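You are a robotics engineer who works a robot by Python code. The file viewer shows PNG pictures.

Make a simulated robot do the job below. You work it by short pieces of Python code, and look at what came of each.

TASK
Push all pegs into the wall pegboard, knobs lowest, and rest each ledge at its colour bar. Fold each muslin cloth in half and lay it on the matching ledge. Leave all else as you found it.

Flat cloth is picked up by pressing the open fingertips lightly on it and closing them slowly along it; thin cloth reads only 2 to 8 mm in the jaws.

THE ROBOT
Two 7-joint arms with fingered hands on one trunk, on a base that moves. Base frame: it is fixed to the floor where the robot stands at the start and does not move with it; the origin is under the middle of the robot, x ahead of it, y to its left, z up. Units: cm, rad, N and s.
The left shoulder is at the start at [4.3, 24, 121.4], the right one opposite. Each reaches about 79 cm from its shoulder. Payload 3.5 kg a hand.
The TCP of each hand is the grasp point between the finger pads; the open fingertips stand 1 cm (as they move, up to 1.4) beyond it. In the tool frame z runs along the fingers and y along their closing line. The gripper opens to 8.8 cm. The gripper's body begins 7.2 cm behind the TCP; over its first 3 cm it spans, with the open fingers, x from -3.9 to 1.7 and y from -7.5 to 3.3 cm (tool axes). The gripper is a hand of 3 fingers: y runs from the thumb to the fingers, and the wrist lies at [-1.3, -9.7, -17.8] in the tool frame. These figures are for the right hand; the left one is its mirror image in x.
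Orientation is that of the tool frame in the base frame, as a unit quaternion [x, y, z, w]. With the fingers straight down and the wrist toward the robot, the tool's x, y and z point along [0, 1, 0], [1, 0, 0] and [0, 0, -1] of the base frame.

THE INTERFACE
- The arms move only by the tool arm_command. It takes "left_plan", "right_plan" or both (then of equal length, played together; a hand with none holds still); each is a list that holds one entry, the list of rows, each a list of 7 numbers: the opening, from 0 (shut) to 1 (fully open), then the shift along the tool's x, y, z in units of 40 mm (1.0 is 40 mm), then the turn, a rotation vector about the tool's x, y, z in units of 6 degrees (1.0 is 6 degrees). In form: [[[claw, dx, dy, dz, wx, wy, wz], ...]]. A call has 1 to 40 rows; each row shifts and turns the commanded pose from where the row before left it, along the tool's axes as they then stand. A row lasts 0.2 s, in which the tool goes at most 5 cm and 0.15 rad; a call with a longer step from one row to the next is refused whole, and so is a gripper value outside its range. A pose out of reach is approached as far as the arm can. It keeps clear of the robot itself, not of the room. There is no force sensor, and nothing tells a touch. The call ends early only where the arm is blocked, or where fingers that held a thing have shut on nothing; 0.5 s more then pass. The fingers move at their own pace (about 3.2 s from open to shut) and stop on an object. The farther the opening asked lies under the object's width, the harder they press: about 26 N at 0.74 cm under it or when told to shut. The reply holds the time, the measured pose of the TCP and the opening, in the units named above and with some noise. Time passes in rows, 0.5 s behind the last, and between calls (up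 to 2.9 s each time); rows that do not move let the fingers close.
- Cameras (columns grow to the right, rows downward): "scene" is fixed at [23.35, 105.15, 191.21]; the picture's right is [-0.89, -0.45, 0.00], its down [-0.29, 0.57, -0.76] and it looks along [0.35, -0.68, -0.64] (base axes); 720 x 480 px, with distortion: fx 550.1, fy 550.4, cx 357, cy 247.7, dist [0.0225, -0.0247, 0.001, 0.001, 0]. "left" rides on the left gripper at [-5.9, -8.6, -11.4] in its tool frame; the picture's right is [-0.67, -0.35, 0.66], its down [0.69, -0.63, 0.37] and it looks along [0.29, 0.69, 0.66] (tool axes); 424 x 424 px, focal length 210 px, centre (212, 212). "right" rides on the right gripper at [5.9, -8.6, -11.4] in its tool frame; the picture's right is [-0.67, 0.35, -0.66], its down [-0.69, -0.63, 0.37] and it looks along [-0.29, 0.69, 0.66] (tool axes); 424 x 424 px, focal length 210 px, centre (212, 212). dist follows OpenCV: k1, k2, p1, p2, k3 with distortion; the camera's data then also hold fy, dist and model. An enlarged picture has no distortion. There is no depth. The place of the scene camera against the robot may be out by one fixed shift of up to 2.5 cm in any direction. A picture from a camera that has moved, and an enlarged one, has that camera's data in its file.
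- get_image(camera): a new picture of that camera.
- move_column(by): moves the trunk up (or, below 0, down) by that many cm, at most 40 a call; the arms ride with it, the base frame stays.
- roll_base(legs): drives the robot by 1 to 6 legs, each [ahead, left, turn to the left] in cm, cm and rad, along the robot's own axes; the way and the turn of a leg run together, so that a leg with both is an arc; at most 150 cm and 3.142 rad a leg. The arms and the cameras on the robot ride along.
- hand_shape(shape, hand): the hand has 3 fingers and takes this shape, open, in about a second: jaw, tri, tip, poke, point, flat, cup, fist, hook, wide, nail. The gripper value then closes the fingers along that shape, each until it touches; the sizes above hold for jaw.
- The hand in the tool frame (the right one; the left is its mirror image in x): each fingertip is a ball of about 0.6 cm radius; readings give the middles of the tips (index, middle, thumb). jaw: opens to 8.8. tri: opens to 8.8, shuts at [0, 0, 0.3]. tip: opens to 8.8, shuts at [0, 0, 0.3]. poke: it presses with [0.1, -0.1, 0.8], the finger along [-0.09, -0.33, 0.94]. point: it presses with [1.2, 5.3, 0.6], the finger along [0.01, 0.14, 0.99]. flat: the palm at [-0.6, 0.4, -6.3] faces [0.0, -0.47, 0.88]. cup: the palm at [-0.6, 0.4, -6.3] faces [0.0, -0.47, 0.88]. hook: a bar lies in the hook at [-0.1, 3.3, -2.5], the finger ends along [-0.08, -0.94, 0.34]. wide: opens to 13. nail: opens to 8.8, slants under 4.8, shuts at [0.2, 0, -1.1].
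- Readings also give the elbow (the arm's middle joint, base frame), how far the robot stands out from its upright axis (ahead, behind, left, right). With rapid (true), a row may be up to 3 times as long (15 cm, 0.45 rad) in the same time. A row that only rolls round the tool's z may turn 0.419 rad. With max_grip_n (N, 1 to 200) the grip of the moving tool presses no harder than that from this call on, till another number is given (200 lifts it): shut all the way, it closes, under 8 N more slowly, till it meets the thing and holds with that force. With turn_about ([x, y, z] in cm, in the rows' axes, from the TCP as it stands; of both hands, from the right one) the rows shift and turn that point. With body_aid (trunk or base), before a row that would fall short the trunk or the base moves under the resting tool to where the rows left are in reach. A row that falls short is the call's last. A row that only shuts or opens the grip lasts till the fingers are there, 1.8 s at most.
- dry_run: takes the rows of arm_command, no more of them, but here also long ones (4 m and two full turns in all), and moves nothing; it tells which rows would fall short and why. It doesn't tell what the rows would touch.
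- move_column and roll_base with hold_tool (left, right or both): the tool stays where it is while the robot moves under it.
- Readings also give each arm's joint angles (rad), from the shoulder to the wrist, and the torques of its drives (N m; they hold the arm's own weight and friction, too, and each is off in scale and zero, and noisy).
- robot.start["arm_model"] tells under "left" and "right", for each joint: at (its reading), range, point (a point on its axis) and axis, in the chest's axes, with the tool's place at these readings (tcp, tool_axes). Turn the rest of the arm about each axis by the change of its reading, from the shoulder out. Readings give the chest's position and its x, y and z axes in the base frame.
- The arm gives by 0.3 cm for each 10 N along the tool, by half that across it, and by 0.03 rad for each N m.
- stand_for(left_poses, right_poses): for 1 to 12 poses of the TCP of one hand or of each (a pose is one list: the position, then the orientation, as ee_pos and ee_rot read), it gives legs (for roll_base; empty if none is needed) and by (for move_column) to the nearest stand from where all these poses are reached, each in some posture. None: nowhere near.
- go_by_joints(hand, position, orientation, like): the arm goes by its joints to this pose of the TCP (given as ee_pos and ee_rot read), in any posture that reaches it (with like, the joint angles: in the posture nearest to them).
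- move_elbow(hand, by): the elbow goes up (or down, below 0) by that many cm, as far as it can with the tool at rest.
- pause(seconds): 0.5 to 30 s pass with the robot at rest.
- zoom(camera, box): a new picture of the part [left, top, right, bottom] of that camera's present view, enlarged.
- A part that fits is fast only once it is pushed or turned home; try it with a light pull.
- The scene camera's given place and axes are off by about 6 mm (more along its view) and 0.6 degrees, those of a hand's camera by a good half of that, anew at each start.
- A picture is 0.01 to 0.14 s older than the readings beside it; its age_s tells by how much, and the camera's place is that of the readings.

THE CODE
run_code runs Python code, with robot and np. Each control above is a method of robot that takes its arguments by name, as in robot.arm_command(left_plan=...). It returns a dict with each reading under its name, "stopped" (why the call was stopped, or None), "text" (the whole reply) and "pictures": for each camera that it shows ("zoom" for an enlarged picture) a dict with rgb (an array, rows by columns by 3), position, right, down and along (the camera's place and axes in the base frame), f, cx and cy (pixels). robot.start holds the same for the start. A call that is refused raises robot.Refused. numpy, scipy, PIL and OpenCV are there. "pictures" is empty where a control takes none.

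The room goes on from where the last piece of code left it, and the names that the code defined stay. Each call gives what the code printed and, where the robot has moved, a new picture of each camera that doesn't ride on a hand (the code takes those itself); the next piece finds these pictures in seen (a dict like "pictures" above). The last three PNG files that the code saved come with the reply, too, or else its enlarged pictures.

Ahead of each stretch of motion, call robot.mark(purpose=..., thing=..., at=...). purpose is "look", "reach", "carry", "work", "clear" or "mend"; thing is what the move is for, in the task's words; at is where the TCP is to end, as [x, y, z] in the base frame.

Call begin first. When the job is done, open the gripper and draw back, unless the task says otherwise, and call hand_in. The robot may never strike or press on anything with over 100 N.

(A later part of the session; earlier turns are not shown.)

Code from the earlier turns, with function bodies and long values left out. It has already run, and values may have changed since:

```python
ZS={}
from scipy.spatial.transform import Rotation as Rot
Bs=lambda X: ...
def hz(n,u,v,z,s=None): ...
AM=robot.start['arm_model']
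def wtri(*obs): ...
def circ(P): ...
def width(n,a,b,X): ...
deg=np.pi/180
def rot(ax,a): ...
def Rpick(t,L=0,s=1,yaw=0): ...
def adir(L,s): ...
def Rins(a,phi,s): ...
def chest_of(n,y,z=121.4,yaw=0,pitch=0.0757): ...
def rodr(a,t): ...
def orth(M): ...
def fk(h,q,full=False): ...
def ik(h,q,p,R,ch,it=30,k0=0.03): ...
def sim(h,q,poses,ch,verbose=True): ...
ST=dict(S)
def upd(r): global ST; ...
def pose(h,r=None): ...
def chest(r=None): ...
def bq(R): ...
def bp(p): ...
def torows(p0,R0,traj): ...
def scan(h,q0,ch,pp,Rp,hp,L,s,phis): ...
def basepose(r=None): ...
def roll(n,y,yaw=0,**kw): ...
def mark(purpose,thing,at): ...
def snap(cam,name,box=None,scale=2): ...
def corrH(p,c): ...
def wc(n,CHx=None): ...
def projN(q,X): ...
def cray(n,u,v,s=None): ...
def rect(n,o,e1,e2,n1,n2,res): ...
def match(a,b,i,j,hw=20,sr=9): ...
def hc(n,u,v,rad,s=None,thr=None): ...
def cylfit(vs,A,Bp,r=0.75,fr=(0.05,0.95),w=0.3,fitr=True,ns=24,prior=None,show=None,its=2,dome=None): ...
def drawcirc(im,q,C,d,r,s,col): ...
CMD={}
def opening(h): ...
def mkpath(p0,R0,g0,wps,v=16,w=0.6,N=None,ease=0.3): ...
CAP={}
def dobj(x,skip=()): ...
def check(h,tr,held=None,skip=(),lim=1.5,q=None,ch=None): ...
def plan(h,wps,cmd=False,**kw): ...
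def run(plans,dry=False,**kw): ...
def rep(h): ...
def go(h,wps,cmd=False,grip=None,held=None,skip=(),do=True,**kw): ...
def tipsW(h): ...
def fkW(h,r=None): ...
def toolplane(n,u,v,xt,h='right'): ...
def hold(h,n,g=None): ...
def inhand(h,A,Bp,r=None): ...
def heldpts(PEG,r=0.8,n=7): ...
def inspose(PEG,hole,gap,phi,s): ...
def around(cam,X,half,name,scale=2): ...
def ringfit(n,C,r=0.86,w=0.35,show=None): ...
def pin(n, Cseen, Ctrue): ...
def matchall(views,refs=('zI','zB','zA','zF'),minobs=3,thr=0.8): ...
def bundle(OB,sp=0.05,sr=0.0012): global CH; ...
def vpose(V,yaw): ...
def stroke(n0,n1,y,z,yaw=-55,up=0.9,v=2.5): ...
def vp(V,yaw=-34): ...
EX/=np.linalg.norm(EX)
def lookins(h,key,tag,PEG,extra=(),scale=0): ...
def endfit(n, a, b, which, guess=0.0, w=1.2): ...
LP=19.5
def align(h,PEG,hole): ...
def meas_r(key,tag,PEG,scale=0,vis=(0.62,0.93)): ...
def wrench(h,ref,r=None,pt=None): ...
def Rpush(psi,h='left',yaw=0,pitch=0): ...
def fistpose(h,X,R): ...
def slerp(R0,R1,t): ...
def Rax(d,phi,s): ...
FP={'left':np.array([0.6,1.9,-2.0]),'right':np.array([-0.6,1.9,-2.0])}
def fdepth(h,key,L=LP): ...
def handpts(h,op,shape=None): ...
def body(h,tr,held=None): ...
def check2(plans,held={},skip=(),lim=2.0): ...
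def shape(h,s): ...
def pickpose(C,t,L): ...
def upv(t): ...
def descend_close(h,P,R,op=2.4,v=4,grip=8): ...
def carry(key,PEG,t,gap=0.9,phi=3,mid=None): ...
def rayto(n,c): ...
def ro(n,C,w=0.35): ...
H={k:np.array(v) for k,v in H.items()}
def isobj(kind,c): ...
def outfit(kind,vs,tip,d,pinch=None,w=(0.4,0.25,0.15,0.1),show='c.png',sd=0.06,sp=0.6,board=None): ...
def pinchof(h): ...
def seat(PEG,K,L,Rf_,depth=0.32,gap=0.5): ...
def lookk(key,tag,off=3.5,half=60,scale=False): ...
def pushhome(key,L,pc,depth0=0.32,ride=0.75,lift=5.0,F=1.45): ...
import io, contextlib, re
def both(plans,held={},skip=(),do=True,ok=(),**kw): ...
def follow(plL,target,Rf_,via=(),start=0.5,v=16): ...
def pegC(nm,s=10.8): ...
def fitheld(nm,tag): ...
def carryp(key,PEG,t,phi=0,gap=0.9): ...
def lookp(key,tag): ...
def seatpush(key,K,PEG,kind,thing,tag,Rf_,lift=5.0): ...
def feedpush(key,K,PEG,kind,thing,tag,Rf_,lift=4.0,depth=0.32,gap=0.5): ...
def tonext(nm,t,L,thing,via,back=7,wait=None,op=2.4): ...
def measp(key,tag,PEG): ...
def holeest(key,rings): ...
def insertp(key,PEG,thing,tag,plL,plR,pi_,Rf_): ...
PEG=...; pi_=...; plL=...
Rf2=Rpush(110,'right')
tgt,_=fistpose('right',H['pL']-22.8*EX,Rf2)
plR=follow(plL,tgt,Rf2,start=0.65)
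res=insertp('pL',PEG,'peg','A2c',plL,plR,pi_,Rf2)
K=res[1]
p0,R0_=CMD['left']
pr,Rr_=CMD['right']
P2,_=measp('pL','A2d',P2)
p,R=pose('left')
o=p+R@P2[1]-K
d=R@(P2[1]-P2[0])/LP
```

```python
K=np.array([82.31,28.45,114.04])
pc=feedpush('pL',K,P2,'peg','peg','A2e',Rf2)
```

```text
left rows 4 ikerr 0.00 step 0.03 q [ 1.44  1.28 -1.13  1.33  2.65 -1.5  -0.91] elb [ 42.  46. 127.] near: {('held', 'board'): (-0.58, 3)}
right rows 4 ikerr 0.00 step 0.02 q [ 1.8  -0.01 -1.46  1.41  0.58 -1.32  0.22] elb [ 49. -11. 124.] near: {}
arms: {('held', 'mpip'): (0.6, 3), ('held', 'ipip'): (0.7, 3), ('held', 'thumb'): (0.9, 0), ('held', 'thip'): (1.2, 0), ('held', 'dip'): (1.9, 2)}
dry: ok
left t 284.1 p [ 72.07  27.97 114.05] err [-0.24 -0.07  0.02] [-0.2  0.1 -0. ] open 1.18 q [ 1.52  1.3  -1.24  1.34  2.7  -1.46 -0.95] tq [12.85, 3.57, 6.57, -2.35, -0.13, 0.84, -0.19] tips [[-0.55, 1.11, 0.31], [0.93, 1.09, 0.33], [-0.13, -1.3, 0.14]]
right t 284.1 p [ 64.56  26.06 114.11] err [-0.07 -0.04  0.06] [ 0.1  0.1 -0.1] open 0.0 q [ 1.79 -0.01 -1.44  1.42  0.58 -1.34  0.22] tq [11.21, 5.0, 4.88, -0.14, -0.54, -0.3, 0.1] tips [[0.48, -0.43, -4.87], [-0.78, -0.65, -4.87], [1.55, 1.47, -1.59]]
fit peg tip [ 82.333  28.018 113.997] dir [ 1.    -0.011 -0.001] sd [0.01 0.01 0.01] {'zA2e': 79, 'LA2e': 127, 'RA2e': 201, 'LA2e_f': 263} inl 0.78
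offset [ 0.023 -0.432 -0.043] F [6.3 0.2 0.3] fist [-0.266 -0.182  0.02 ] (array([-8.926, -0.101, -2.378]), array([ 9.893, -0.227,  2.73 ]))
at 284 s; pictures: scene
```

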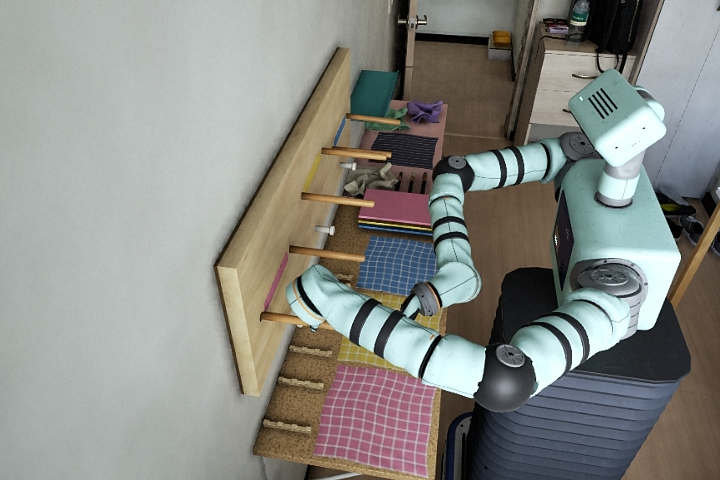

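```python
p0,R0_=CMD['left']
mark('mend','peg',p0+[-0.2,0.28,0.02])
run({'left':(p0,R0_,[(p0+[-0.42,0,0],R0_,0.),(p0+[-0.42,0.26,0.02],R0_,0.),(p0+[-0.18,0.26,0.02],R0_,0.)])})
vs=lookp('pL','A2f'); p,R=pose('left'); P2=(np.array([-8.92,0.05,-2.36]),np.array([9.9,-0.38,2.73]))
tip,d=outfit('peg',vs,p+R@P2[1],R@(P2[1]-P2[0]),pinchof('left'),board=K[0],w=(0.4,0.2,0.1),sp=0.2,sd=0.03); o=tip-K; P2=inhand('left',tip-LP*d,tip); print(o,P2)
```

```text
left t 285.0 p [ 72.    28.24 114.1 ] err [-0.13 -0.06  0.05] [-0.2  0.1 -0. ] open 1.18 q [ 1.51  1.31 -1.24  1.35  2.7  -1.46 -0.95] tq [12.98, 3.65, 6.04, -1.45, 0.15, 0.4, -0.08] tips [[-0.55, 1.11, 0.31], [0.93, 1.09, 0.33], [0.0, -1.28, 0.2]]
fit peg tip [ 82.313  28.077 113.869] dir [ 0.999 -0.03  -0.02 ] sd [0.01 0.01 0.01] {'zA2f': 103, 'LA2f': 129, 'RA2f': 193, 'LA2f_f': 254} inl 0.78
[ 0.003 -0.373 -0.171] (array([-8.822, -0.267, -2.56 ]), array([ 9.892, -0.018,  2.917]))
at 285 s; pictures: scene
```

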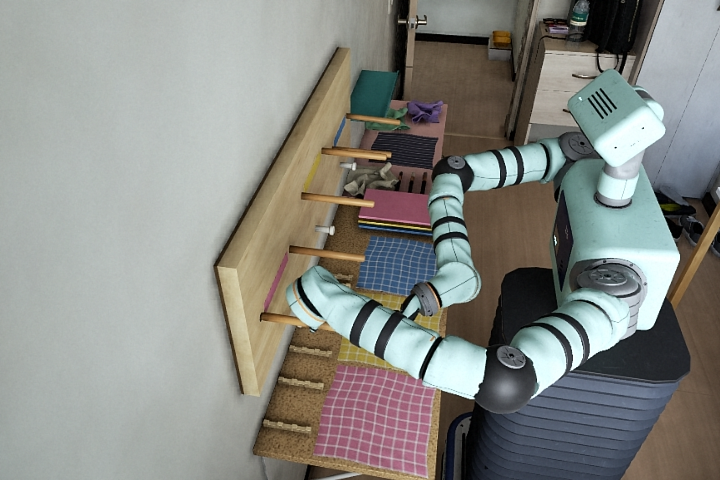

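View /workdir/runs/start0/c.png

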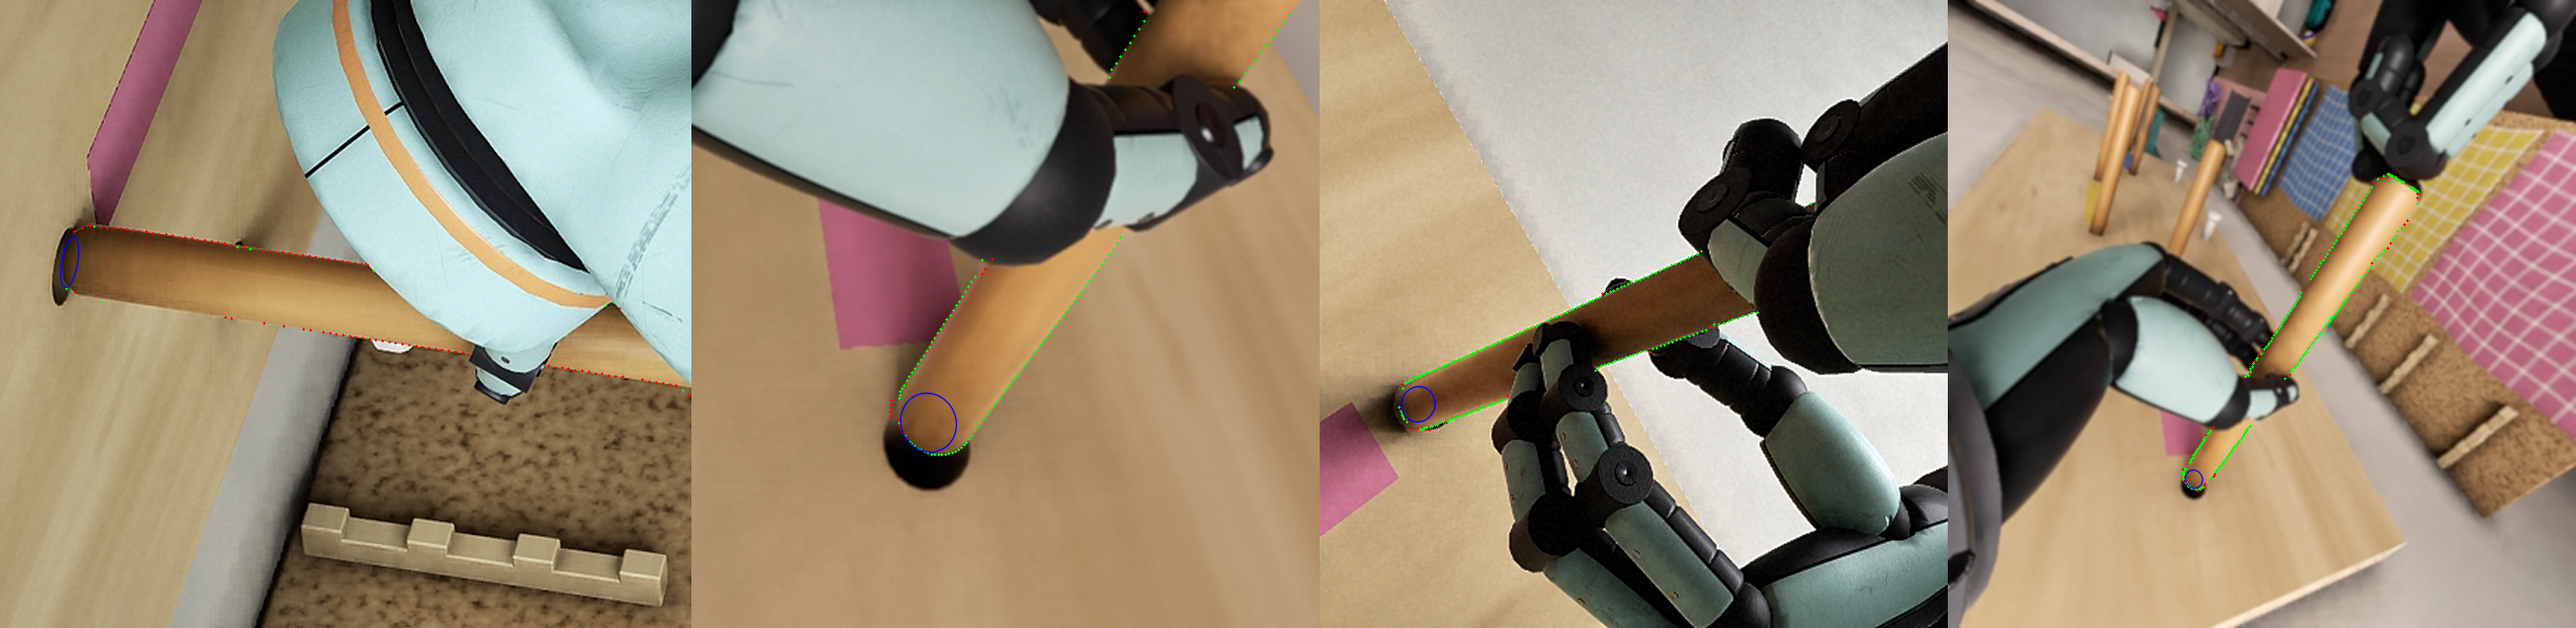

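```python
p0,R0_=CMD['left']; a=p0+[-0.36,0,0]; b=a+[0,0.28,0.14]
mark('mend','peg',b)
run({'left':(p0,R0_,[(a,R0_,0.),(a,R0_,0.),(b,R0_,0.)])})
vs=lookp('pL','A2g'); p,R=pose('left')
tip,d=outfit('peg',vs,p+R@P2[1],R@(P2[1]-P2[0]),pinchof('left'),w=(0.5,0.3,0.15,0.1),sd=0.04); o=tip-K; P2=inhand('left',tip-LP*d,tip); print(o,P2)
if np.linalg.norm(o[1:])<0.3 and o[0]<-0.05: pc=feedpush('pL',K,P2,'peg','peg','A2h',Rf2)
```

```text
left t 285.9 p [ 71.75  28.5  114.19] err [-0.02 -0.09  0.  ] [-0.2  0.1  0.1] open 1.18 q [ 1.51  1.33 -1.23  1.36  2.71 -1.46 -0.95] tq [12.45, 3.83, 5.72, -0.88, 0.31, 0.08, 0.02] tips [[-0.55, 1.11, 0.31], [0.93, 1.09, 0.33], [0.0, -1.28, 0.2]]
fit peg tip [ 82.055  28.637 114.077] dir [ 1.    -0.    -0.009] sd [0.01 0.01 0.01] {'zA2g': 122, 'LA2g': 134, 'RA2g': 194, 'LA2g_f': 261} inl 0.75
[-0.255  0.187  0.037] (array([-8.857,  0.001, -2.462]), array([ 9.917, -0.299,  2.801]))
left rows 4 ikerr 0.00 step 0.03 q [ 1.44  1.28 -1.12  1.32  2.66 -1.52 -0.91] elb [ 42.  46. 127.] near: {('held', 'board'): (-0.62, 3)}
right rows 4 ikerr 0.00 step 0.01 q [ 1.8  -0.02 -1.45  1.4   0.58 -1.32  0.21] elb [ 49. -10. 124.] near: {}
arms: {('held', 'mpip'): (-0.0, 0), ('held', 'ipip'): (0.5, 0), ('held', 'thumb'): (1.1, 3), ('held', 'thip'): (1.6, 3), ('held', 'dip'): (1.9, 0)}
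dry: ok
left t 287.2 p [ 72.3   28.3  114.12] err [-0.04 -0.08 -0.03] [-0.1  0.1 -0. ] open 1.18 q [ 1.51  1.31 -1.23  1.34  2.71 -1.47 -0.95] tq [12.04, 4.2, 5.9, -0.83, 0.24, 0.24, -0.01] tips [[-0.55, 1.11, 0.31], [0.93, 1.09, 0.33], [0.0, -1.28, 0.2]]
right t 287.2 p [ 64.63  26.44 114.28] err [-0.   -0.02  0.03] [ 0.  -0.3 -0.1] open 0.0 q [ 1.8  -0.02 -1.44  1.41  0.58 -1.34  0.21] tq [12.09, 4.13, 5.04, -0.54, -0.48, -0.22, 0.05] tips [[0.48, -0.43, -4.87], [-0.78, -0.65, -4.87], [1.55, 1.47, -1.59]]
fit peg tip [ 82.626  28.474 113.998] dir [ 1.     0.004 -0.007] sd [0.01 0.01 0.01] {'zA2h': 80, 'LA2h': 101, 'RA2h': 178, 'LA2h_f': 228} inl 0.84
offset [ 0.316  0.024 -0.042] F [ 1.1 -0.1  0. ] fist [-0.495  0.037  0.047] (array([-8.853,  0.056, -2.415]), array([ 9.928, -0.356,  2.814]))
left rows 15 ikerr 0.00 step 0.05 q [ 1.41  1.19 -0.88  1.21  2.62 -1.75 -0.74] elb [ 43.  44. 126.] near: {}
right rows 19 ikerr 0.00 step 0.03 q [ 1.82 -0.02 -1.49  1.23  0.54 -1.11  0.15] elb [ 49. -10. 125.] near: {}
arms: {}
dry: ok
left t 293.2 p [ 73.06  28.25 118.12] err [-0.03 -0.12 -0.03] [-0.1 -0.1  0. ] open 2.74 q [ 1.54  1.23 -1.14  1.2   2.72 -1.64 -0.86] tq [12.51, 4.57, 5.53, -0.19, 0.22, 0.29, -0.03] tips [[-0.56, 2.1, 0.38], [0.91, 2.13, 0.42], [-0.02, -2.03, 0.29]]
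right t 293.2 p [ 68.1   26.76 114.37] err [-1.36  0.32  0.12] [ 0.1 -0.4  1.2] open 0.0 q [ 1.8  -0.02 -1.47  1.26  0.52 -1.13  0.13] tq [10.71, 15.71, 3.35, -9.66, -0.81, -2.57, 0.02] tips [[0.48, -0.43, -4.87], [-0.78, -0.65, -4.87], [1.55, 1.47, -1.59]]
F [21.6 -2.9 -0.6] depth 3.25
at 293 s; pictures: scene
```

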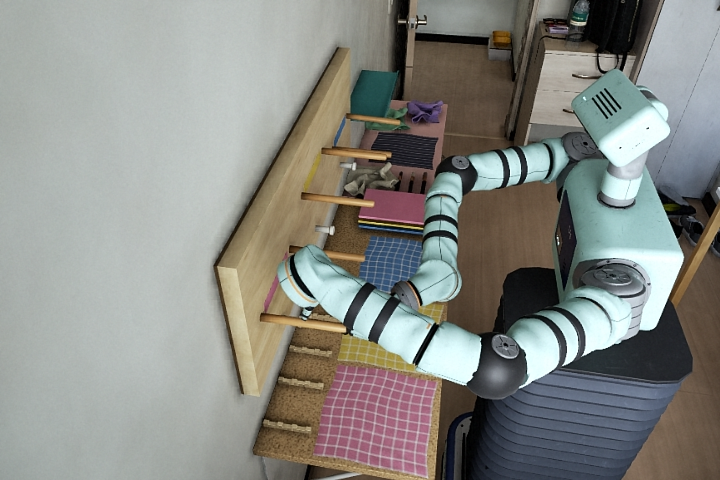

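```python
CAP['pL']=(H['pL']-16.3*EX,H['pL'],0.8); print(list(CAP))
for k,v in robot.start['arm_model']['right'].items(): print(k,v)
print(ST['text'][-1500:])
snap('scene','zst',[350,180,458,252],1.5)
```

```text
['bR', 'kR', 'kM', 'bL', 'yR', 'yL', 'kL', 'pR', 'pL']
at [0.37158, -0.14818, -0.13439, 2.13175, 0.5496, -2.23437, 0.91281]
range [[-1.15192, 2.96706], [-0.40143, 2.56563], [-2.56563, 2.56563], [0.03491, 2.51327], [-2.86234, 2.86234], [-2.86234, 2.86234], [-3.00197, 3.00197]]
point [[3.74, -17.31, 0.1], [4.46, -24.01, 0.23], [7.43, -22.51, -8.16], [16.97, -18.33, -26.71], [24.55, -16.53, -21.11], [35.98, -14.33, -5.54], [39.62, -14.34, -9.67]]
axis [[-0.0006, -0.9554, 0.2954], [-0.931, -0.1073, -0.3488], [0.3291, 0.1659, -0.9296], [0.2809, -0.9571, -0.0713], [0.5883, 0.113, 0.8007], [0.8447, -0.5295, 0.0788], [0.6613, -0.0013, -0.7501]]
slides [False, False, False, False, False, False, False]
tcp [47.01, -13.09, -22.53]
tool_axes [[0.0, 1.0, -0.0016], [0.9971, 0.0001, 0.0767], [0.0767, -0.0016, -0.9971]]
t: 293.2
left_ee_pos: [61.65, 48.33, 118.12]
left_ee_rot: [0.981, 0.138, 0.133, -0.016]
left_opening: 2.74
left_shape: jaw
left_fingertips: [[-0.56, 2.1, 0.38], [0.91, 2.13, 0.42], [-0.02, -2.03, 0.29]]
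left_joint angles: [1.543, 1.23, -1.136, 1.197, 2.719, -1.635, -0.855]
left_joint torques: [12.51, 4.57, 5.53, -0.19, 0.22, 0.29, -0.03]
left_elbow: [28.1, 54.5, 128.9]
right_ee_pos: [57.34, 45.46, 114.37]
right_ee_rot: [-0.23, 0.666, -0.011, 0.709]
right_opening: 0.0
right_shape: fist
right_fingertips: [[0.48, -0.43, -4.87], [-0.78, -0.65, -4.87], [1.55, 1.47, -1.59]]
right_joint angles: [1.798, -0.017, -1.468, 1.265, 0.525, -1.126, 0.133]
right_joint torques: [10.71, 15.71, 3.35, -9.66, -0.81, -2.57, 0.02]
right_elbow: [50.3, 4.1, 124.3]
left joints allow a turn about the tool's z of: [0.524, -2.967]
right joints allow a turn about the tool's z of: [1.222, -0.175]
trunk travel left (down, up): [-29.0, 16.4]
robot x, y, heading: [16.49, 4.37, 0.297]
stands out: [58.0, 25.0, 51.0, 31.0]
chest position: [15.36, 3.95, 121.54]
chest axes: [[0.9541, 0.2913, -0.0695], [-0.2922, 0.9564, -0.002], [0.0659, 0.0222, 0.9976]]
at 293 s; pictures: zst.png
```

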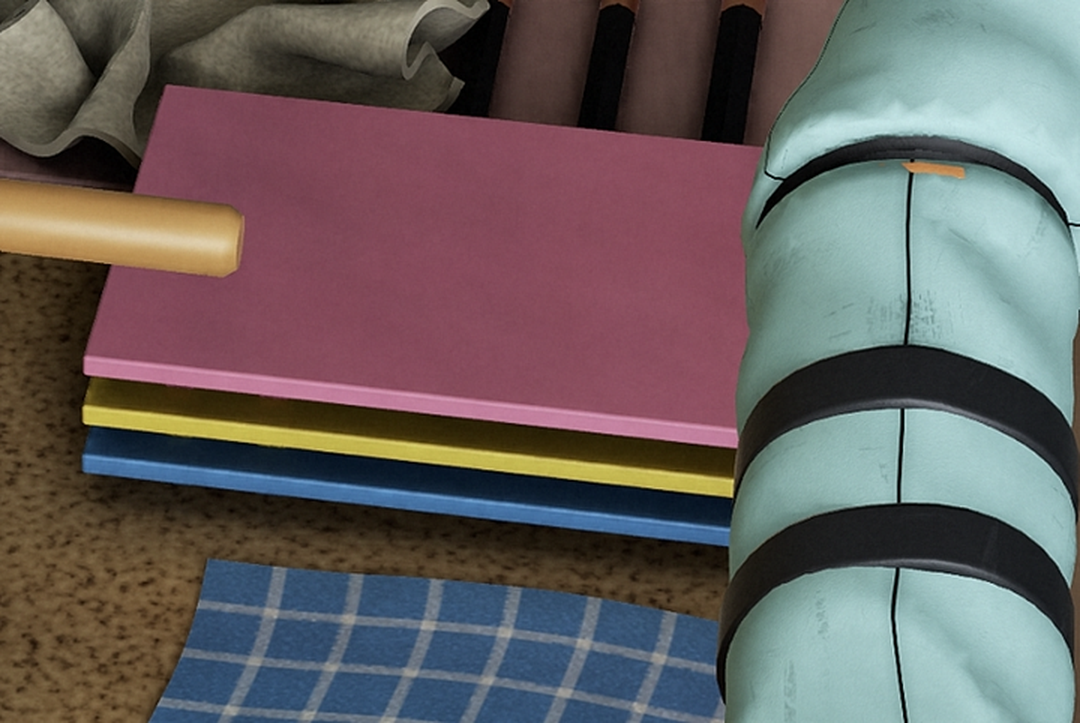

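```python
X=np.array([62,-47,81.5]); out=[]
for n,p in ZS.items():
    if p['cam']=='scene': continue
    try: c=wc(n)
    except Exception as e: continue
    pos=c['position'] if isinstance(c,dict) else c[0]
    uv=projN(c,X); Hh,Ww=p['rgb'].shape[:2]
    v=X-pos
    al=c['along'] if isinstance(c,dict) else None
    if al is not None and v@al>0 and 0<uv[0]<Ww and 0<uv[1]<Hh: out.append((round(np.degrees(np.arctan2(-v[2],np.hypot(v[0],v[1]))),1),n,np.round(pos),round(float(p['f'])),np.round(uv)))
for o in sorted(out,key=lambda o:o[0])[:14]: print(o)
```

```text
(np.float64(21.2), 'Lk3d_f', array([ 69.,  28., 110.]), 210, array([225.,  60.]))
(np.float64(21.2), 'Lk3e_f', array([ 69.,  28., 111.]), 210, array([226.,  58.]))
(np.float64(21.8), 'Lk3c_f', array([ 68.,  27., 111.]), 210, array([229.,  59.]))
(np.float64(26.3), 'LA2d_f', array([ 64.,  37., 123.]), 210, array([224.,  94.]))
(np.float64(26.4), 'LA2cb_f', array([ 64.,  37., 123.]), 210, array([223.,  94.]))
(np.float64(26.4), 'LA2cc_f', array([ 64.,  37., 123.]), 210, array([224.,  94.]))
(np.float64(26.4), 'LA2e_f', array([ 64.,  37., 123.]), 210, array([224.,  94.]))
(np.float64(26.4), 'LA2f_f', array([ 64.,  37., 123.]), 210, array([224.,  94.]))
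(np.float64(26.4), 'LA2g_f', array([ 64.,  37., 123.]), 210, array([224.,  94.]))
(np.float64(26.4), 'LA2h_f', array([ 64.,  37., 123.]), 210, array([224.,  93.]))
(np.float64(26.5), 'LA2ca_f', array([ 63.,  37., 124.]), 210, array([218., 106.]))
(np.float64(30.9), 'rB', array([ 33., -17., 107.]), 420, array([ 87., 420.]))
(np.float64(30.9), 'R0', array([ 33., -17., 107.]), 210, array([256., 210.]))
(np.float64(33.0), 'LA1cb_f', array([ 64.,  17., 123.]), 210, array([242., 116.]))
at 293 s; pictures: none, as the robot has not moved
```

```python
def Rled(az,al,roll_=0):
    d=np.array([np.cos(az*deg),np.sin(az*deg),0]); U=np.array([0,0,1.])
    z=d*np.cos(al*deg)-U*np.sin(al*deg); y=-U*np.cos(al*deg)-d*np.sin(al*deg)
    return np.array([np.cross(y,z),y,z]).T@rot('z',roll_*deg)
def chestat(n,y,dz=0,yaw=0):
    c=chest(); n0,y0,a0=basepose(); Rz=rot('z',yaw*deg-a0)
    return (np.array([n,y,dz])+Rz@(c[0]-[n0,y0,0]),Rz@c[1])
qL=np.array(ST['left_joint angles']); qR=np.array(ST['right_joint angles'])
rng=np.random.default_rng(0)
def sols(h,p,R,ch,N=25):
    lo,hi=np.array(AM[h]['range']).T; out=[]
    for i in range(N):
        q,e,er,el=ik(h,lo+(hi-lo)*rng.uniform(0.1,0.9,7),np.array(p,float),R,ch,it=60)
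        if e<0.05 and er<0.01 and not any(np.abs(q-o[0]).max()<0.5 for o in out): out.append((q,el))
    for q,el in out: print('  ',np.round(q,2),np.round(el))
    return out
ch=chestat(17,-38)
print('pick'); s1=sols('left',(62,-48,81),Rled(-90,48),ch)
print('place pink'); s2=sols('left',(70.7,18.4,115.2),Rled(0,0),ch)
print('place blue'); s3=sols('left',(70.7,-44.6,115.2),Rled(0,0),ch)
print(AM['left']['range'],qL)
```

```text
pick
   [ 0.73 -0.27 -0.37  1.06  2.6   2.03 -1.57] [ 38. -26. 100.]
   [ 1.18  0.13 -1.32  1.08 -2.42  1.51 -0.84] [ 48. -19. 108.]
   [ 1.77 -0.03 -2.34  1.07 -0.91  0.72 -0.76] [ 49. -27. 121.]
   [ 0.72 -0.31 -0.31  1.05  0.74 -2.04  2.89] [ 37. -26. 100.]
place pink
   [ 1.89  0.44  2.09  1.62  1.71  1.73 -2.31] [ 51. -11. 131.]
   [ 0.26  1.74 -0.25  1.58 -1.63  0.67 -0.1 ] [ 24.  15. 126.]
   [ 0.29  1.2   0.31  1.58 -2.33  1.35 -0.41] [ 27.  14. 112.]
   [-0.54  2.36 -0.07  1.52 -2.49 -0.28  1.8 ] [ 29.   8. 139.]
   [-0.55  2.4  -0.11  1.52  0.68  0.31 -1.63] [ 30.   8. 139.]
   [ 1.79  0.39  1.99  1.62 -0.22 -1.85  2.02] [ 51. -11. 128.]
   [ 1.4   0.3   1.57  1.62  0.4  -2.23  2.59] [ 51. -10. 117.]
   [ 0.19  1.66 -0.1   1.57  1.79 -0.78 -2.85] [ 24.  16. 124.]
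   [ 1.26  0.31  1.42  1.62  2.08  2.31 -2.03] [ 50.  -9. 113.]
   [ 0.8   1.86 -0.92  1.61 -1.44  0.51 -0.1 ] [ 25.  15. 130.]
   [ 0.89  0.45  1.02  1.61  2.59  2.29 -1.56] [ 44.  -2. 106.]
   [ 0.96  1.87 -1.1   1.62  1.97 -0.5  -2.99] [ 25.  15. 130.]
place blue
   [ 2.17  0.36 -1.83  1.65  1.5  -1.4  -0.79] [ 48. -21. 138.]
   [ 1.18 -0.02 -0.68  1.63  0.85 -2.35 -1.3 ] [ 47. -23. 109.]
   [ 2.08  0.38 -1.73  1.65 -2.54  1.51  1.46] [ 49. -20. 136.]
   [ 1.25  0.06 -0.77  1.63  2.39  2.34  0.22] [ 49. -21. 111.]
[[-1.15192, 2.96706], [-0.40143, 2.56563], [-2.56563, 2.56563], [0.03491, 2.51327], [-2.86234, 2.86234], [-2.86234, 2.86234], [-3.00197, 3.00197]] [ 1.543  1.23  -1.136  1.197  2.719 -1.635 -0.855]
at 293 s; pictures: none, as the robot has not moved
```

```python
def track(h,q,poses,ch):
    lo,hi=np.array(AM[h]['range']).T
    X,T=fk(h,q); p0=ch[0]+ch[1]@X; R0_=ch[1]@T; err=0; step=0; mar=9; Q=[]
    for p,R in poses:
        p=np.array(p,float); w=Rot.from_matrix(R0_.T@R).as_rotvec(); n=int(max(np.linalg.norm(w)/0.15,np.linalg.norm(p-p0)/4))+1
        for i in range(1,n+1):
            q1,e,er,el=ik(h,q,p0+(p-p0)*i/n,R0_@Rot.from_rotvec(w*i/n).as_matrix(),ch,it=7); err=max(err,e+er*20); step=max(step,np.abs(q1-q).max()); q=q1; mar=min(mar,np.minimum(hi-q,q-lo).min())
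        p0,R0_=p,R; Q.append((q,el))
    return err,step,mar,Q
LY={'p':18.4,'y':-13.1,'b':-44.6}; LZ={'p':115.2,'y':121.2,'b':115.2}; SZ={'p':83.55,'y':81.55,'b':79.5}
def seq(k):
    return [((62,-48,SZ[k]+0.5),Rled(-90,48)),((62,-50,SZ[k]+3.5),Rled(-90,20)),((60,-43,SZ[k]+13),Rled(-80,10)),((52,0.5*(-40+LY[k]),104),Rled(-35,5)),((53,LY[k],LZ[k]+4),Rled(0,0)),((70.7,LY[k],LZ[k]),Rled(0,0))]
import time; t0=time.time()
for st in[(17,-38,0),(10,-38,-8),(14,-45,-8),(8,-45,-12),(12,-32,-10)]:
    ch=chestat(*st); print(st)
    with contextlib.redirect_stdout(io.StringIO()): S=sols('left',*seq('b')[0],ch,N=14)
    for q,el in S:
        if q[2]>0: continue
        print('  ',np.round(q,2),[tuple(np.round(track('left',q,seq(k),ch)[:3],2).tolist()) for k in'pyb'])
print(time.time()-t0)
```

```text
(17, -38, 0)
   [ 1.2   0.13 -1.39  1.04 -2.33  1.43 -0.81] [(1.21, 0.64, 0.0), (22.42, 0.24, 0.0), (11.79, 0.47, 0.0)]
   [ 1.7  -0.01 -2.27  1.03 -1.08  0.77 -0.71] [(4.15, 0.51, 0.0), (25.18, 0.33, 0.0), (0.0, 0.39, 0.1)]
   [ 1.49  0.11 -1.89  1.04 -1.68  1.04 -0.64] [(6.18, 0.3, 0.0), (24.53, 0.37, 0.0), (10.94, 0.43, 0.0)]
   [ 0.71 -0.32 -0.28  1.02  0.69 -1.99  2.84] [(12.11, 0.25, 0.0), (42.19, 0.42, 0.0), (56.66, 0.36, 0.0)]
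   [ 0.72 -0.29 -0.34  1.02  2.58  1.99 -1.58] [(3.16, 0.2, 0.0), (15.9, 0.34, 0.0), (15.11, 0.34, 0.0)]
(10, -38, -8)
   [ 1.67  0.07 -1.96  0.79  2.45 -1.18  2.79] [(61.69, 1.43, 0.0), (45.22, 0.32, 0.0), (46.64, 0.33, 0.0)]
   [ 1.07 -0.29 -0.1   0.77  2.57  2.04 -1.67] [(2.12, 0.21, 0.0), (5.65, 0.22, 0.0), (22.58, 0.41, 0.0)]
   [ 1.49  0.1  -1.53  0.79 -1.91  1.41 -1.01] [(0.0, 0.24, 0.11), (2.1, 0.29, 0.0), (0.14, 0.35, 0.0)]
(14, -45, -8)
   [ 0.76 -0.15 -0.26  1.3   2.38  2.46 -1.95] [(9.29, 0.18, 0.0), (12.6, 0.2, 0.0), (4.56, 0.48, 0.0)]
   [ 1.82  0.31 -2.17  1.32  2.38 -0.84  2.83] [(1.16, 0.22, 0.0), (55.95, 0.97, 0.0), (40.0, 0.33, 0.0)]
   [ 1.22  0.39 -1.22  1.33 -2.4   1.67 -0.94] [(0.0, 0.52, 0.17), (7.36, 0.42, 0.0), (3.38, 0.31, 0.0)]
(8, -45, -12)
   [ 1.02 -0.2  -0.    1.01  2.33  2.36 -2.01] [(4.95, 0.26, 0.0), (4.63, 0.18, 0.0), (1.32, 0.33, 0.0)]
   [ 1.75  0.31 -1.99  1.03  2.47 -1.15  2.73] [(2.27, 0.27, 0.0), (46.5, 0.74, 0.0), (44.52, 0.33, 0.0)]
   [ 1.43  0.35 -1.36  1.03 -2.09  1.58 -1.09] [(23.94, 0.54, 0.0), (0.0, 0.22, 0.1), (0.0, 0.29, 0.1)]
(12, -32, -10)
   [ 1.54 -0.08 -1.48  0.62 -1.94  1.48 -1.02] [(2.54, 0.23, 0.0), (2.33, 0.29, 0.0), (0.0, 0.33, 0.02)]
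   [ 1.21 -0.38 -0.1   0.61  0.77 -1.96  2.9 ] [(33.19, 0.64, 0.0), (50.82, 0.36, 0.0), (67.37, 0.36, 0.0)]
   [ 1.39 -0.13 -1.03  0.62 -2.53  1.7  -1.14] [(0.79, 0.27, 0.0), (1.67, 0.24, 0.0), (1.49, 0.31, 0.0)]
3.2176530361175537
at 293 s; pictures: none, as the robot has not moved
```

```python
def Rl_(az,al): return Rled(az,al,180)
def seq(k):
    return [((62,-48,SZ[k]+0.8),Rl_(-90,50)),((62,-53,SZ[k]+5),Rl_(-90,35)),((60,-45,SZ[k]+15),Rl_(-80,25)),((52,0.5*(-40+LY[k]),106),Rl_(-35,8)),((53,LY[k],LZ[k]+4),Rl_(0,0)),((70.7,LY[k],LZ[k]),Rl_(0,0))]
for st in[(17,-38,0),(17,-38,-10),(10,-38,-10),(10,-45,-10),(12,-32,-10),(6,-38,-10),(10,-38,-18)]:
    ch=chestat(*st); print(st)
    with contextlib.redirect_stdout(io.StringIO()): S=sols('left',*seq('b')[0],ch,N=14)
    for q,el in S:
        if q[2]>0 or q[5]>0: continue
        print('  ',np.round(q,2),np.round(el),[tuple(np.round(track('left',q,seq(k),ch)[:3],2).tolist()) for k in'pyb'])
```

```text
(17, -38, 0)
   [ 1.16  0.24 -1.86  0.8  -2.37 -0.93 -2.18] [ 48. -15. 107.] [(0.0, 0.33, 0.0), (26.95, 0.3, 0.0), (38.91, 0.39, 0.0)]
(17, -38, -10)
   [ 0.87  0.4  -1.    1.26  2.45 -0.77 -1.28] [44. -8. 93.] [(0.0, 0.16, 0.12), (23.51, 0.25, 0.0), (0.0, 0.38, 0.11)]
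(10, -38, -10)
   [ 0.94  0.11 -0.56  0.75  2.28 -1.22 -1.25] [ 38. -17.  94.] [(0.0, 0.24, 0.3), (5.0, 0.33, 0.0), (23.5, 0.45, 0.0)]
   [ 1.44  0.25 -2.07  0.76 -2.1  -1.06 -1.98] [ 44. -17. 105.] [(0.2, 0.24, 0.0), (25.21, 0.44, 0.0), (17.49, 0.61, 0.0)]
(10, -45, -10)
   [ 1.36  0.47 -1.9   0.91 -2.34 -1.07 -1.95] [ 43. -17. 105.] [(0.0, 0.25, 0.31), (14.13, 0.4, 0.0), (16.63, 0.72, 0.0)]
   [ 0.86  0.29 -0.58  0.9   2.39 -1.29 -1.2 ] [ 37. -18.  93.] [(0.0, 0.24, 0.39), (0.0, 0.58, 0.01), (14.7, 0.42, 0.0)]
(12, -32, -10)
   [ 0.99  0.04 -0.71  0.73  2.33 -1.04 -1.3 ] [ 40. -13.  94.] [(0.0, 0.28, 0.14), (9.66, 0.44, 0.0), (0.0, 0.57, 0.14)]
   [ 0.89 -0.19 -0.06  0.72  1.73 -1.36 -1.16] [ 37. -18.  93.] [(0.0, 0.27, 0.14), (9.11, 0.32, 0.0), (28.34, 0.43, 0.0)]
   [ 1.38  0.17 -1.85  0.74 -2.39 -0.89 -1.95] [ 45. -13. 103.] [(0.0, 0.28, 0.01), (48.12, 0.6, 0.0), (85.2, 1.07, 0.0)]
(6, -38, -10)
(10, -38, -18)
   [ 1.53  0.45 -1.84  1.06 -2.41 -0.85 -1.89] [ 45. -12. 102.] [(1.76, 0.45, 0.0), (34.9, 0.37, 0.0), (48.62, 1.29, 0.0)]
   [ 1.    0.27 -0.69  1.05  2.31 -1.09 -1.02] [ 40. -13.  88.] [(0.0, 0.18, 0.21), (5.07, 0.51, 0.0), (3.08, 0.56, 0.0)]
   [ 0.88 -0.01 -0.14  1.04  1.86 -1.49 -0.82] [ 37. -19.  84.] [(0.0, 0.18, 0.2), (4.08, 0.21, 0.0), (3.84, 0.37, 0.0)]
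at 293 s; pictures: none, as the robot has not moved
```

```python
def seq(k):
    a=[((62,-48,SZ[k]+0.8),Rl_(-90,50)),((62,-53,SZ[k]+5),Rl_(-90,35)),((60,-45,SZ[k]+15),Rl_(-80,28))]
    if k=='p': a+=[((55,-10,103),Rl_(-35,15)),((53,15,119),Rl_(0,3))]
    if k=='y': a+=[((55,-20,103),Rl_(-35,15)),((52.5,-8,114),Rl_(-3,8)),((55,-8,125),Rl_(0,3))]
    if k=='b': a+=[((55,-43,103),Rl_(-35,20)),((52.5,-47,118),Rl_(0,10))]
    return a+[((70.7,LY[k],LZ[k]),Rl_(0,0))]
for st in[(10,-44,-14),(8,-42,-16)]:
    ch=chestat(*st); print(st,ch[0])
    for k in 'pyb':
        q=ik('left',[0.9,0.3,-0.6,1,2.3,-1.2,-1.1],np.array(seq(k)[0][0]),seq(k)[0][1],ch,it=60)[0]
        e,s,m,Q=track('left',q,seq(k),ch); print(k,round(e,2),round(s,2),round(m,2))
        for q,el in Q: print('    ',np.round(q,2),np.round(el))
    for t in(0,15,30):
        Rb=Rpick(t,0); Pb=np.array([62,-62.15,79.3])-Rb@np.array([1.2,5.3,0.0]); q,e,er,el=ik('right',qR,Pb,Rb,ch,it=80); print('right',t,np.round(q,2),round(e,2),np.round(el),Pb)
```

```text
(10, -44, -14) [  8.797 -44.071 107.54 ]
p 0.0 0.26 0.48
     [ 0.89  0.34 -0.53  1.14  2.27 -1.26 -0.93] [ 38. -16.  90.]
     [ 0.89  0.18 -0.42  1.06  2.37 -1.24 -1.07] [ 38. -20.  89.]
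     [ 0.73  0.41 -0.32  1.6   2.25 -0.97 -0.81] [ 35. -12.  87.]
     [ 0.06  0.62  0.47  2.02  2.29 -0.75 -0.85] [15. -2. 84.]
     [ 0.13  0.92  0.86  1.73  2.06 -0.47 -0.76] [17.  5. 91.]
     [ 0.87  0.79  0.79  0.86  2.24 -0.88 -1.43] [34. -1. 97.]
y 0.0 0.38 0.05
     [ 0.88  0.31 -0.52  1.09  2.27 -1.27 -0.98] [ 38. -16.  89.]
     [ 0.88  0.16 -0.41  1.01  2.38 -1.27 -1.13] [ 37. -20.  89.]
     [ 0.7   0.39 -0.32  1.57  2.27 -1.   -0.86] [ 34. -12.  86.]
     [ 0.06  0.65  0.18  2.23  1.8  -0.38 -0.67] [16. -2. 84.]
     [ 0.23  0.44  0.58  2.46  0.87 -0.77  0.23] [20. -6. 81.]
     [ 0.62  0.56  0.55  2.35  0.76 -1.02  0.42] [31. -5. 88.]
     [ 0.78  0.34  0.29  1.85  0.38 -0.45  0.11] [ 36. -13.  88.]
b 1.11 0.45 0.0
     [ 0.86  0.29 -0.51  1.03  2.27 -1.29 -1.04] [ 37. -17.  89.]
     [ 0.87  0.14 -0.39  0.94  2.4  -1.3  -1.18] [ 37. -21.  88.]
     [ 0.67  0.36 -0.31  1.54  2.28 -1.03 -0.91] [ 33. -13.  86.]
     [ 0.29 -0.04 -0.3   2.31  0.55 -0.77  0.01] [ 22. -23.  79.]
     [ 0.64 -0.4  -0.62  2.18 -0.78 -1.13  0.65] [ 27. -35.  85.]
     [ 0.91 -0.04 -0.38  1.59 -1.11 -0.77  1.39] [ 37. -27.  89.]
right 0 [ 0.5   0.62 -0.44  2.06  1.   -1.92  1.37] 0.0 [ 28. -83.  86.] [ 56.7  -63.35  79.3 ]
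right 15 [ 0.47  0.82 -0.68  2.14  0.58 -1.54  1.51] 0.0 [ 26. -88.  89.] [ 56.881 -63.35   77.928]
right 30 [ 0.47  0.91 -0.92  2.12  0.09 -1.35  1.79] 0.0 [ 26. -89.  90.] [ 57.41 -63.35  76.65]
(8, -42, -16) [  6.797 -42.071 105.54 ]
p 0.0 0.26 0.48
     [ 0.99  0.28 -0.52  1.02  2.27 -1.28 -0.93] [ 38. -16.  90.]
     [ 1.    0.13 -0.39  0.92  2.38 -1.26 -1.09] [ 38. -20.  90.]
     [ 0.83  0.37 -0.33  1.51  2.23 -0.97 -0.8 ] [ 35. -12.  87.]
     [ 0.13  0.67  0.4   2.03  2.16 -0.65 -0.78] [16.  1. 83.]
     [ 0.15  1.    0.77  1.75  1.9  -0.35 -0.62] [15.  8. 91.]
     [ 0.94  0.78  0.74  0.87  2.18 -0.82 -1.43] [34.  1. 96.]
y 0.0 0.29 0.07
     [ 0.98  0.26 -0.51  0.97  2.27 -1.29 -0.99] [ 37. -17.  89.]
     [ 0.99  0.11 -0.38  0.86  2.39 -1.28 -1.14] [ 37. -21.  89.]
     [ 0.79  0.35 -0.33  1.48  2.25 -0.99 -0.85] [ 34. -12.  86.]
     [ 0.17  0.71  0.1   2.22  1.47 -0.31 -0.35] [17.  1. 83.]
     [ 0.36  0.42  0.51  2.44  0.78 -0.87  0.31] [22. -5. 80.]
     [ 0.74  0.53  0.47  2.3   0.69 -1.07  0.44] [32. -5. 88.]
     [ 0.88  0.32  0.26  1.77  0.28 -0.45  0.16] [ 36. -12.  88.]
b 0.65 0.49 0.0
     [ 0.96  0.23 -0.5   0.91  2.28 -1.3  -1.05] [ 37. -17.  89.]
     [ 0.99  0.08 -0.36  0.78  2.41 -1.32 -1.2 ] [ 37. -21.  89.]
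     [ 0.76  0.33 -0.32  1.46  2.26 -1.01 -0.9 ] [ 33. -13.  85.]
     [ 0.41 -0.07 -0.3   2.23  0.47 -0.8   0.1 ] [ 23. -22.  78.]
     [ 0.8  -0.4  -0.54  2.06 -0.75 -1.19  0.73] [ 28. -34.  86.]
     [ 1.05 -0.03 -0.41  1.46 -1.08 -0.83  1.48] [ 37. -25.  90.]
right 0 [ 0.55  0.68 -0.4   2.01  1.08 -1.9   1.33] 0.0 [ 27. -82.  86.] [ 56.7  -63.35  79.3 ]
right 15 [ 0.51  0.87 -0.63  2.11  0.67 -1.5   1.46] 0.0 [ 25. -87.  88.] [ 56.881 -63.35   77.928]
right 30 [ 0.51  0.97 -0.87  2.11  0.16 -1.29  1.74] 0.0 [ 24. -88.  90.] [ 57.41 -63.35  76.65]
at 293 s; pictures: none, as the robot has not moved
```

```python
def drysim(h,poses,st,pre=()):
    n0,y0,a0=basepose(); dz=chest()[0][2]-121.5; off=np.array([n0-st[0],y0-st[1],dz-st[2]]); p0,R0_=pose(h)
    tr=[(np.array(p,float),R,0.3) for p,R in pre]+[(np.array(p,float)+off,R,0.3) for p,R in poses]
    r=robot.dry_run(**{h+'_plan':[torows(p0,R0_,tr)]}); t=r['text'].split('\n')[0]
    return 'ok' if 'every row' in r['text'] else t[:230]
pl0,Rl0=pose('left')
pre=[((66,36,118),Rl0),((60,30,105),Rl_(-90,60))]
for st in[(17,-40,0),(14,-42,-8),(10,-44,-14),(8,-42,-16),(10,-48,-8),(12,-36,-12)]:
    print(st)
    for k in'pyb': print('  ',k,drysim('left',seq(k),st,pre))
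```

```text
(17, -40, 0)
   p ok
   y left hand would fall short: row 7, 8, 9 (row 7: joint 4 at its end (1 is at the shoulder); short by 1.1 cm and 0.035 rad; another posture of the arm reaches the last pose; with body_aid the robot looks for a place from which the r
   b left hand would fall short: row 7, 8 (row 7: the arm would meet the robot's body; short by 15.3 cm and 0.611 rad; another posture of the arm reaches the last pose; with body_aid the robot looks for a place from which the rows are 
(14, -42, -8)
   p ok
   y left hand would fall short: row 6, 7, 8, 9 (row 6: the arm would meet the other arm; short by 5.1 cm and 0.157 rad; another posture of the arm reaches the last pose; with body_aid the robot looks for a place from which the rows ar
   b left hand would fall short: row 7, 8 (row 7: the arm would meet the robot's body; short by 15.1 cm and 0.611 rad; another posture of the arm reaches the last pose; with body_aid the robot looks for a place from which the rows are 
(10, -44, -14)
   p left hand would fall short: row 3, 4, 5, 6 (row 3: the arm would meet the other arm; short by 22.6 cm and 0.105 rad; another posture of the arm reaches the last pose; with body_aid the robot looks for a place from which the rows a
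   y left hand would fall short: row 3, 4, 5, 6 (row 3: the arm would meet the other arm; short by 21.8 cm and 0.105 rad; another posture of the arm reaches the last pose; with body_aid the robot looks for a place from which the rows a
   b left hand would fall short: row 3, 4, 5, 6, 7, 8 (row 3: the arm would meet the other arm; short by 18.7 cm and 0.087 rad; another posture of the arm reaches the last pose; with body_aid the robot looks for a place from which the 
(8, -42, -16)
   p left hand would fall short: row 3, 4, 5, 6 (row 3: the arm would meet the other arm; short by 25.1 cm and 0.105 rad; another posture of the arm reaches the last pose; with body_aid the robot looks for a place from which the rows a
   y left hand would fall short: row 3, 4, 5, 6 (row 3: the arm would meet the other arm; short by 24.9 cm and 0.105 rad; another posture of the arm reaches the last pose; with body_aid the robot looks for a place from which the rows a
   b left hand would fall short: row 3, 4, 5, 6, 7, 8 (row 3: the arm would meet the other arm; short by 24.4 cm and 0.105 rad; another posture of the arm reaches the last pose; with body_aid the robot looks for a place from which the 
(10, -48, -8)
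   p ok
   y ok
   b left hand would fall short: row 7, 8 (row 7: the arm would meet the robot's body; short by 12.3 cm and 0.506 rad; another posture of the arm reaches the last pose; with body_aid the robot looks for a place from which the rows are 
(12, -36, -12)
   p left hand would fall short: row 3, 4, 5, 6, 7 (row 3: the arm would meet the other arm; short by 30.9 cm and 0.122 rad; another posture of the arm reaches the last pose; with body_aid the robot looks for a place from which the row
   y left hand would fall short: row 3, 4, 5, 6, 7, 8, 9 (row 3: the arm would meet the other arm; short by 30.7 cm and 0.122 rad; the last pose is in reach with the trunk moved by -5.0 cm; with body_aid the robot looks for a place fro
   b left hand would fall short: row 3, 4, 5, 6, 7, 8 (row 3: the arm would meet the other arm; short by 29.7 cm and 0.122 rad; another posture of the arm reaches the last pose; with body_aid the robot looks for a place from which the
at 293 s; pictures: scene
```

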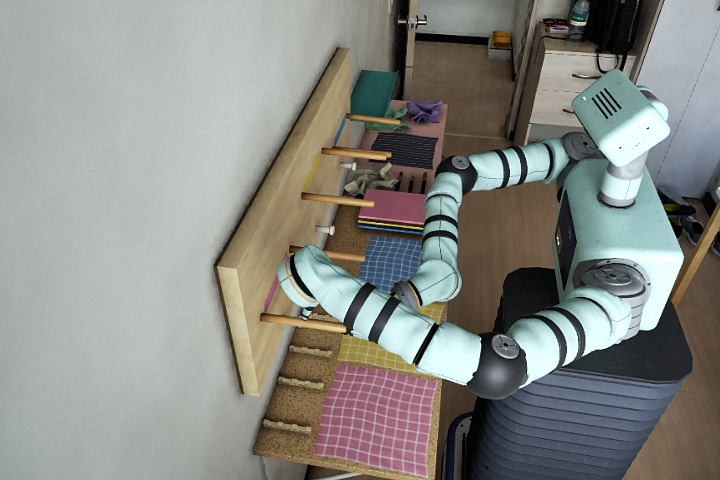

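```python
def drysim2(PL,PR,st,preL=(),preR=()):
    n0,y0,a0=basepose(); dz=chest()[0][2]-121.5; off=np.array([n0-st[0],y0-st[1],dz-st[2]]); rows={}
    T={'left':[(np.array(p,float),R,0.3) for p,R in preL]+[(np.array(p,float)+off,R,0.3) for p,R in PL],'right':[(np.array(p,float),R,1.) for p,R in preR]+[(np.array(p,float)+off,R,1.) for p,R in PR]}
    n=max(map(len,T.values()))
    for h in T: rows[h+'_plan']=[torows(*pose(h),T[h]+[T[h][-1]]*(n-len(T[h])))]
    r=robot.dry_run(**rows)
    return 'ok' if 'every row' in r['text'] else ' | '.join(l[:150] for l in r['text'].split('\n') if 'short' in l)
pr,Rr_=pose('right')
Rb=Rpick(10,0); Pb=np.array([62,-62.15,79.3])-Rb@np.array([1.2,5.3,0.0])
preR=[((60,24,114),Rr_),((56,-8,105),slerp(Rr_,Rb,0.7))]
for st in[(10,-48,-8),(10,-55,-8),(12,-55,-6),(8,-52,-14),(6,-56,-16),(14,-58,-4)]:
    print(st)
    for k in'pyb': print('  ',k,drysim2(seq(k),[(Pb,Rb)],st,pre,preR))
snap('scene','full',None,0)
for nm,uv in{'chairleg':(655,337),'shoe':(650,232),'shoe2':(632,210),'cab':(520,178),'cabthing':(527,168)}.items(): print(nm,hz('full',uv[0]*2,uv[1]*2,0))
```

```text
(10, -48, -8)
   p ok
   y ok
   b left hand would fall short: row 7 (row 7: the arm would meet the robot's body; short by 12.3 cm and 0.506 rad; another posture of the arm reaches the 
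(10, -55, -8)
   p left hand would fall short: row 8 (row 8: the arm is stretched; short by 7.4 cm and 0.017 rad; no clear posture reaches the last pose from here; it do
   y ok
   b left hand would fall short: row 7 (row 7: the arm would meet the robot's body; short by 8.1 cm and 0.332 rad; the last pose is in reach with the trunk
(12, -55, -6)
   p left hand would fall short: row 8 (row 8: the arm is stretched; short by 6.3 cm and 0.017 rad; no clear posture reaches the last pose from here; it do
   y ok
   b left hand would fall short: row 7, 8 (row 7: the arm would meet the robot's body; short by 9.0 cm and 0.367 rad; the last pose is in reach with the tr
(8, -52, -14)
   p left hand would fall short: row 8 (row 8: the arm is stretched; short by 4.9 cm and 0.017 rad; no clear posture reaches the last pose from here; it do
   y ok
   b ok
(6, -56, -16)
   p left hand would fall short: row 8 (row 8: the arm is stretched; short by 11.2 cm and 0.035 rad; no clear posture reaches the last pose from here; it d
   y ok
   b ok
(14, -58, -4)
   p left hand would fall short: row 8 (row 8: the arm is stretched; short by 9.2 cm and 0.035 rad; no clear posture reaches the last pose from here; it do
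   y ok
   b left hand would fall short: row 7, 8 (row 7: joint 4 at its end (1 is at the shoulder); short by 10.0 cm and 0.401 rad; the last pose is in reach with
chairleg [-51.43  -90.388   0.   ]
shoe [ -66.405 -169.962    0.   ]
shoe2 [ -60.765 -189.821    0.   ]
cab [   1.664 -213.023    0.   ]
cabthing [  -3.357 -225.912    0.   ]
at 293 s; pictures: scene
```

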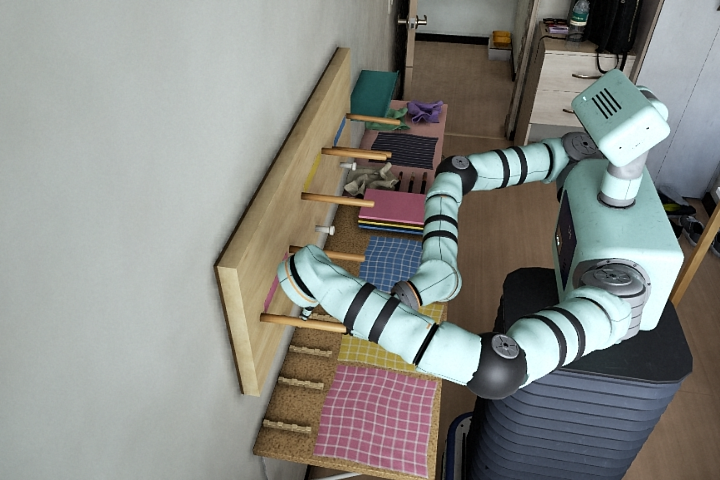

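```python
for st in[(8,-46,-14),(9,-46,-13),(9,-47,-14),(10,-47,-14),(10,-47,-16),(7,-44,-15),(11,-48,-15),(8,-45,-12)]:
    print(st,[drysim2(seq(k),[(Pb,Rb)],st,pre,preR)[:100] for k in'pyb'])
```

```text
(8, -46, -14) ['ok', 'ok', "left hand would fall short: row 7 (row 7: the arm would meet the robot's body; short by 11.5 cm and "]
(9, -46, -13) ['ok', 'ok', "left hand would fall short: row 7 (row 7: the arm would meet the robot's body; short by 12.6 cm and "]
(9, -47, -14) ['ok', 'ok', "left hand would fall short: row 7 (row 7: the arm would meet the robot's body; short by 11.4 cm and "]
(10, -47, -14) ['ok', 'ok', "left hand would fall short: row 7 (row 7: the arm would meet the robot's body; short by 12.1 cm and "]
(10, -47, -16) ['ok', 'ok', "left hand would fall short: row 7 (row 7: the arm would meet the robot's body; short by 8.4 cm and 0"]
(7, -44, -15) ['ok', 'ok', "left hand would fall short: row 7 (row 7: the arm would meet the robot's body; short by 12.2 cm and "]
(11, -48, -15) ['ok', 'ok', "left hand would fall short: row 7 (row 7: the arm would meet the robot's body; short by 10.2 cm and "]
(8, -45, -12) ['ok', 'ok', "left hand would fall short: row 7 (row 7: the arm would meet the robot's body; short by 13.5 cm and "]
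at 293 s; pictures: scene
```

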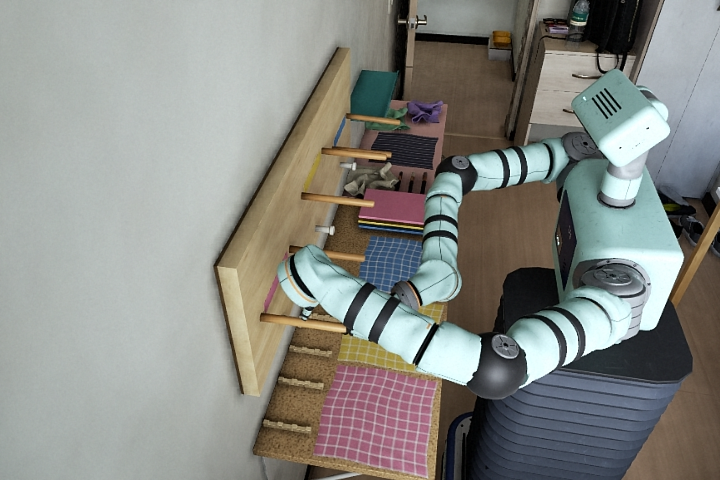

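```python
def seq(k):
    a=[((62,-48,SZ[k]+0.8),Rl_(-90,50)),((62,-53,SZ[k]+5),Rl_(-90,35)),((60,-45,SZ[k]+15),Rl_(-80,28))]
    if k=='p': a+=[((55,-10,104),Rl_(-35,10)),((54,15,117),Rl_(0,-10))]
    if k=='y': a+=[((55,-22,105),Rl_(-35,5)),((53.5,-13,115),Rl_(-3,-15)),((57,-13,123),Rl_(0,-12))]
    if k=='b': a+=[((55,-40,104),Rl_(-45,5)),((52,-42,113),Rl_(-12,-22)),((60,-44.6,116.5),Rl_(-3,-12))]
    return a+[((70.7,LY[k],LZ[k]),Rl_(0,0))]
for st in[(10,-47,-10),(10,-47,-14),(12,-47,-12),(12,-49,-8),(9,-47,-12)]:
    print(st,[drysim2(seq(k),[(Pb,Rb)],st,pre,preR)[:100] for k in'pyb'])
```

```text
(10, -47, -10) ['ok', 'ok', "left hand would fall short: row 7, 8, 9 (row 7: the arm would meet the robot's body; short by 4.8 cm"]
(10, -47, -14) ['ok', 'ok', 'ok']
(12, -47, -12) ['ok', 'ok', "left hand would fall short: row 7, 8, 9 (row 7: the arm would meet the robot's body; short by 4.4 cm"]
(12, -49, -8) ['ok', 'ok', "left hand would fall short: row 7, 8, 9 (row 7: the arm would meet the robot's body; short by 4.2 cm"]
(9, -47, -12) ['ok', 'ok', "left hand would fall short: row 7, 8, 9 (row 7: the arm would meet the robot's body; short by 4.4 cm"]
at 293 s; pictures: scene
```

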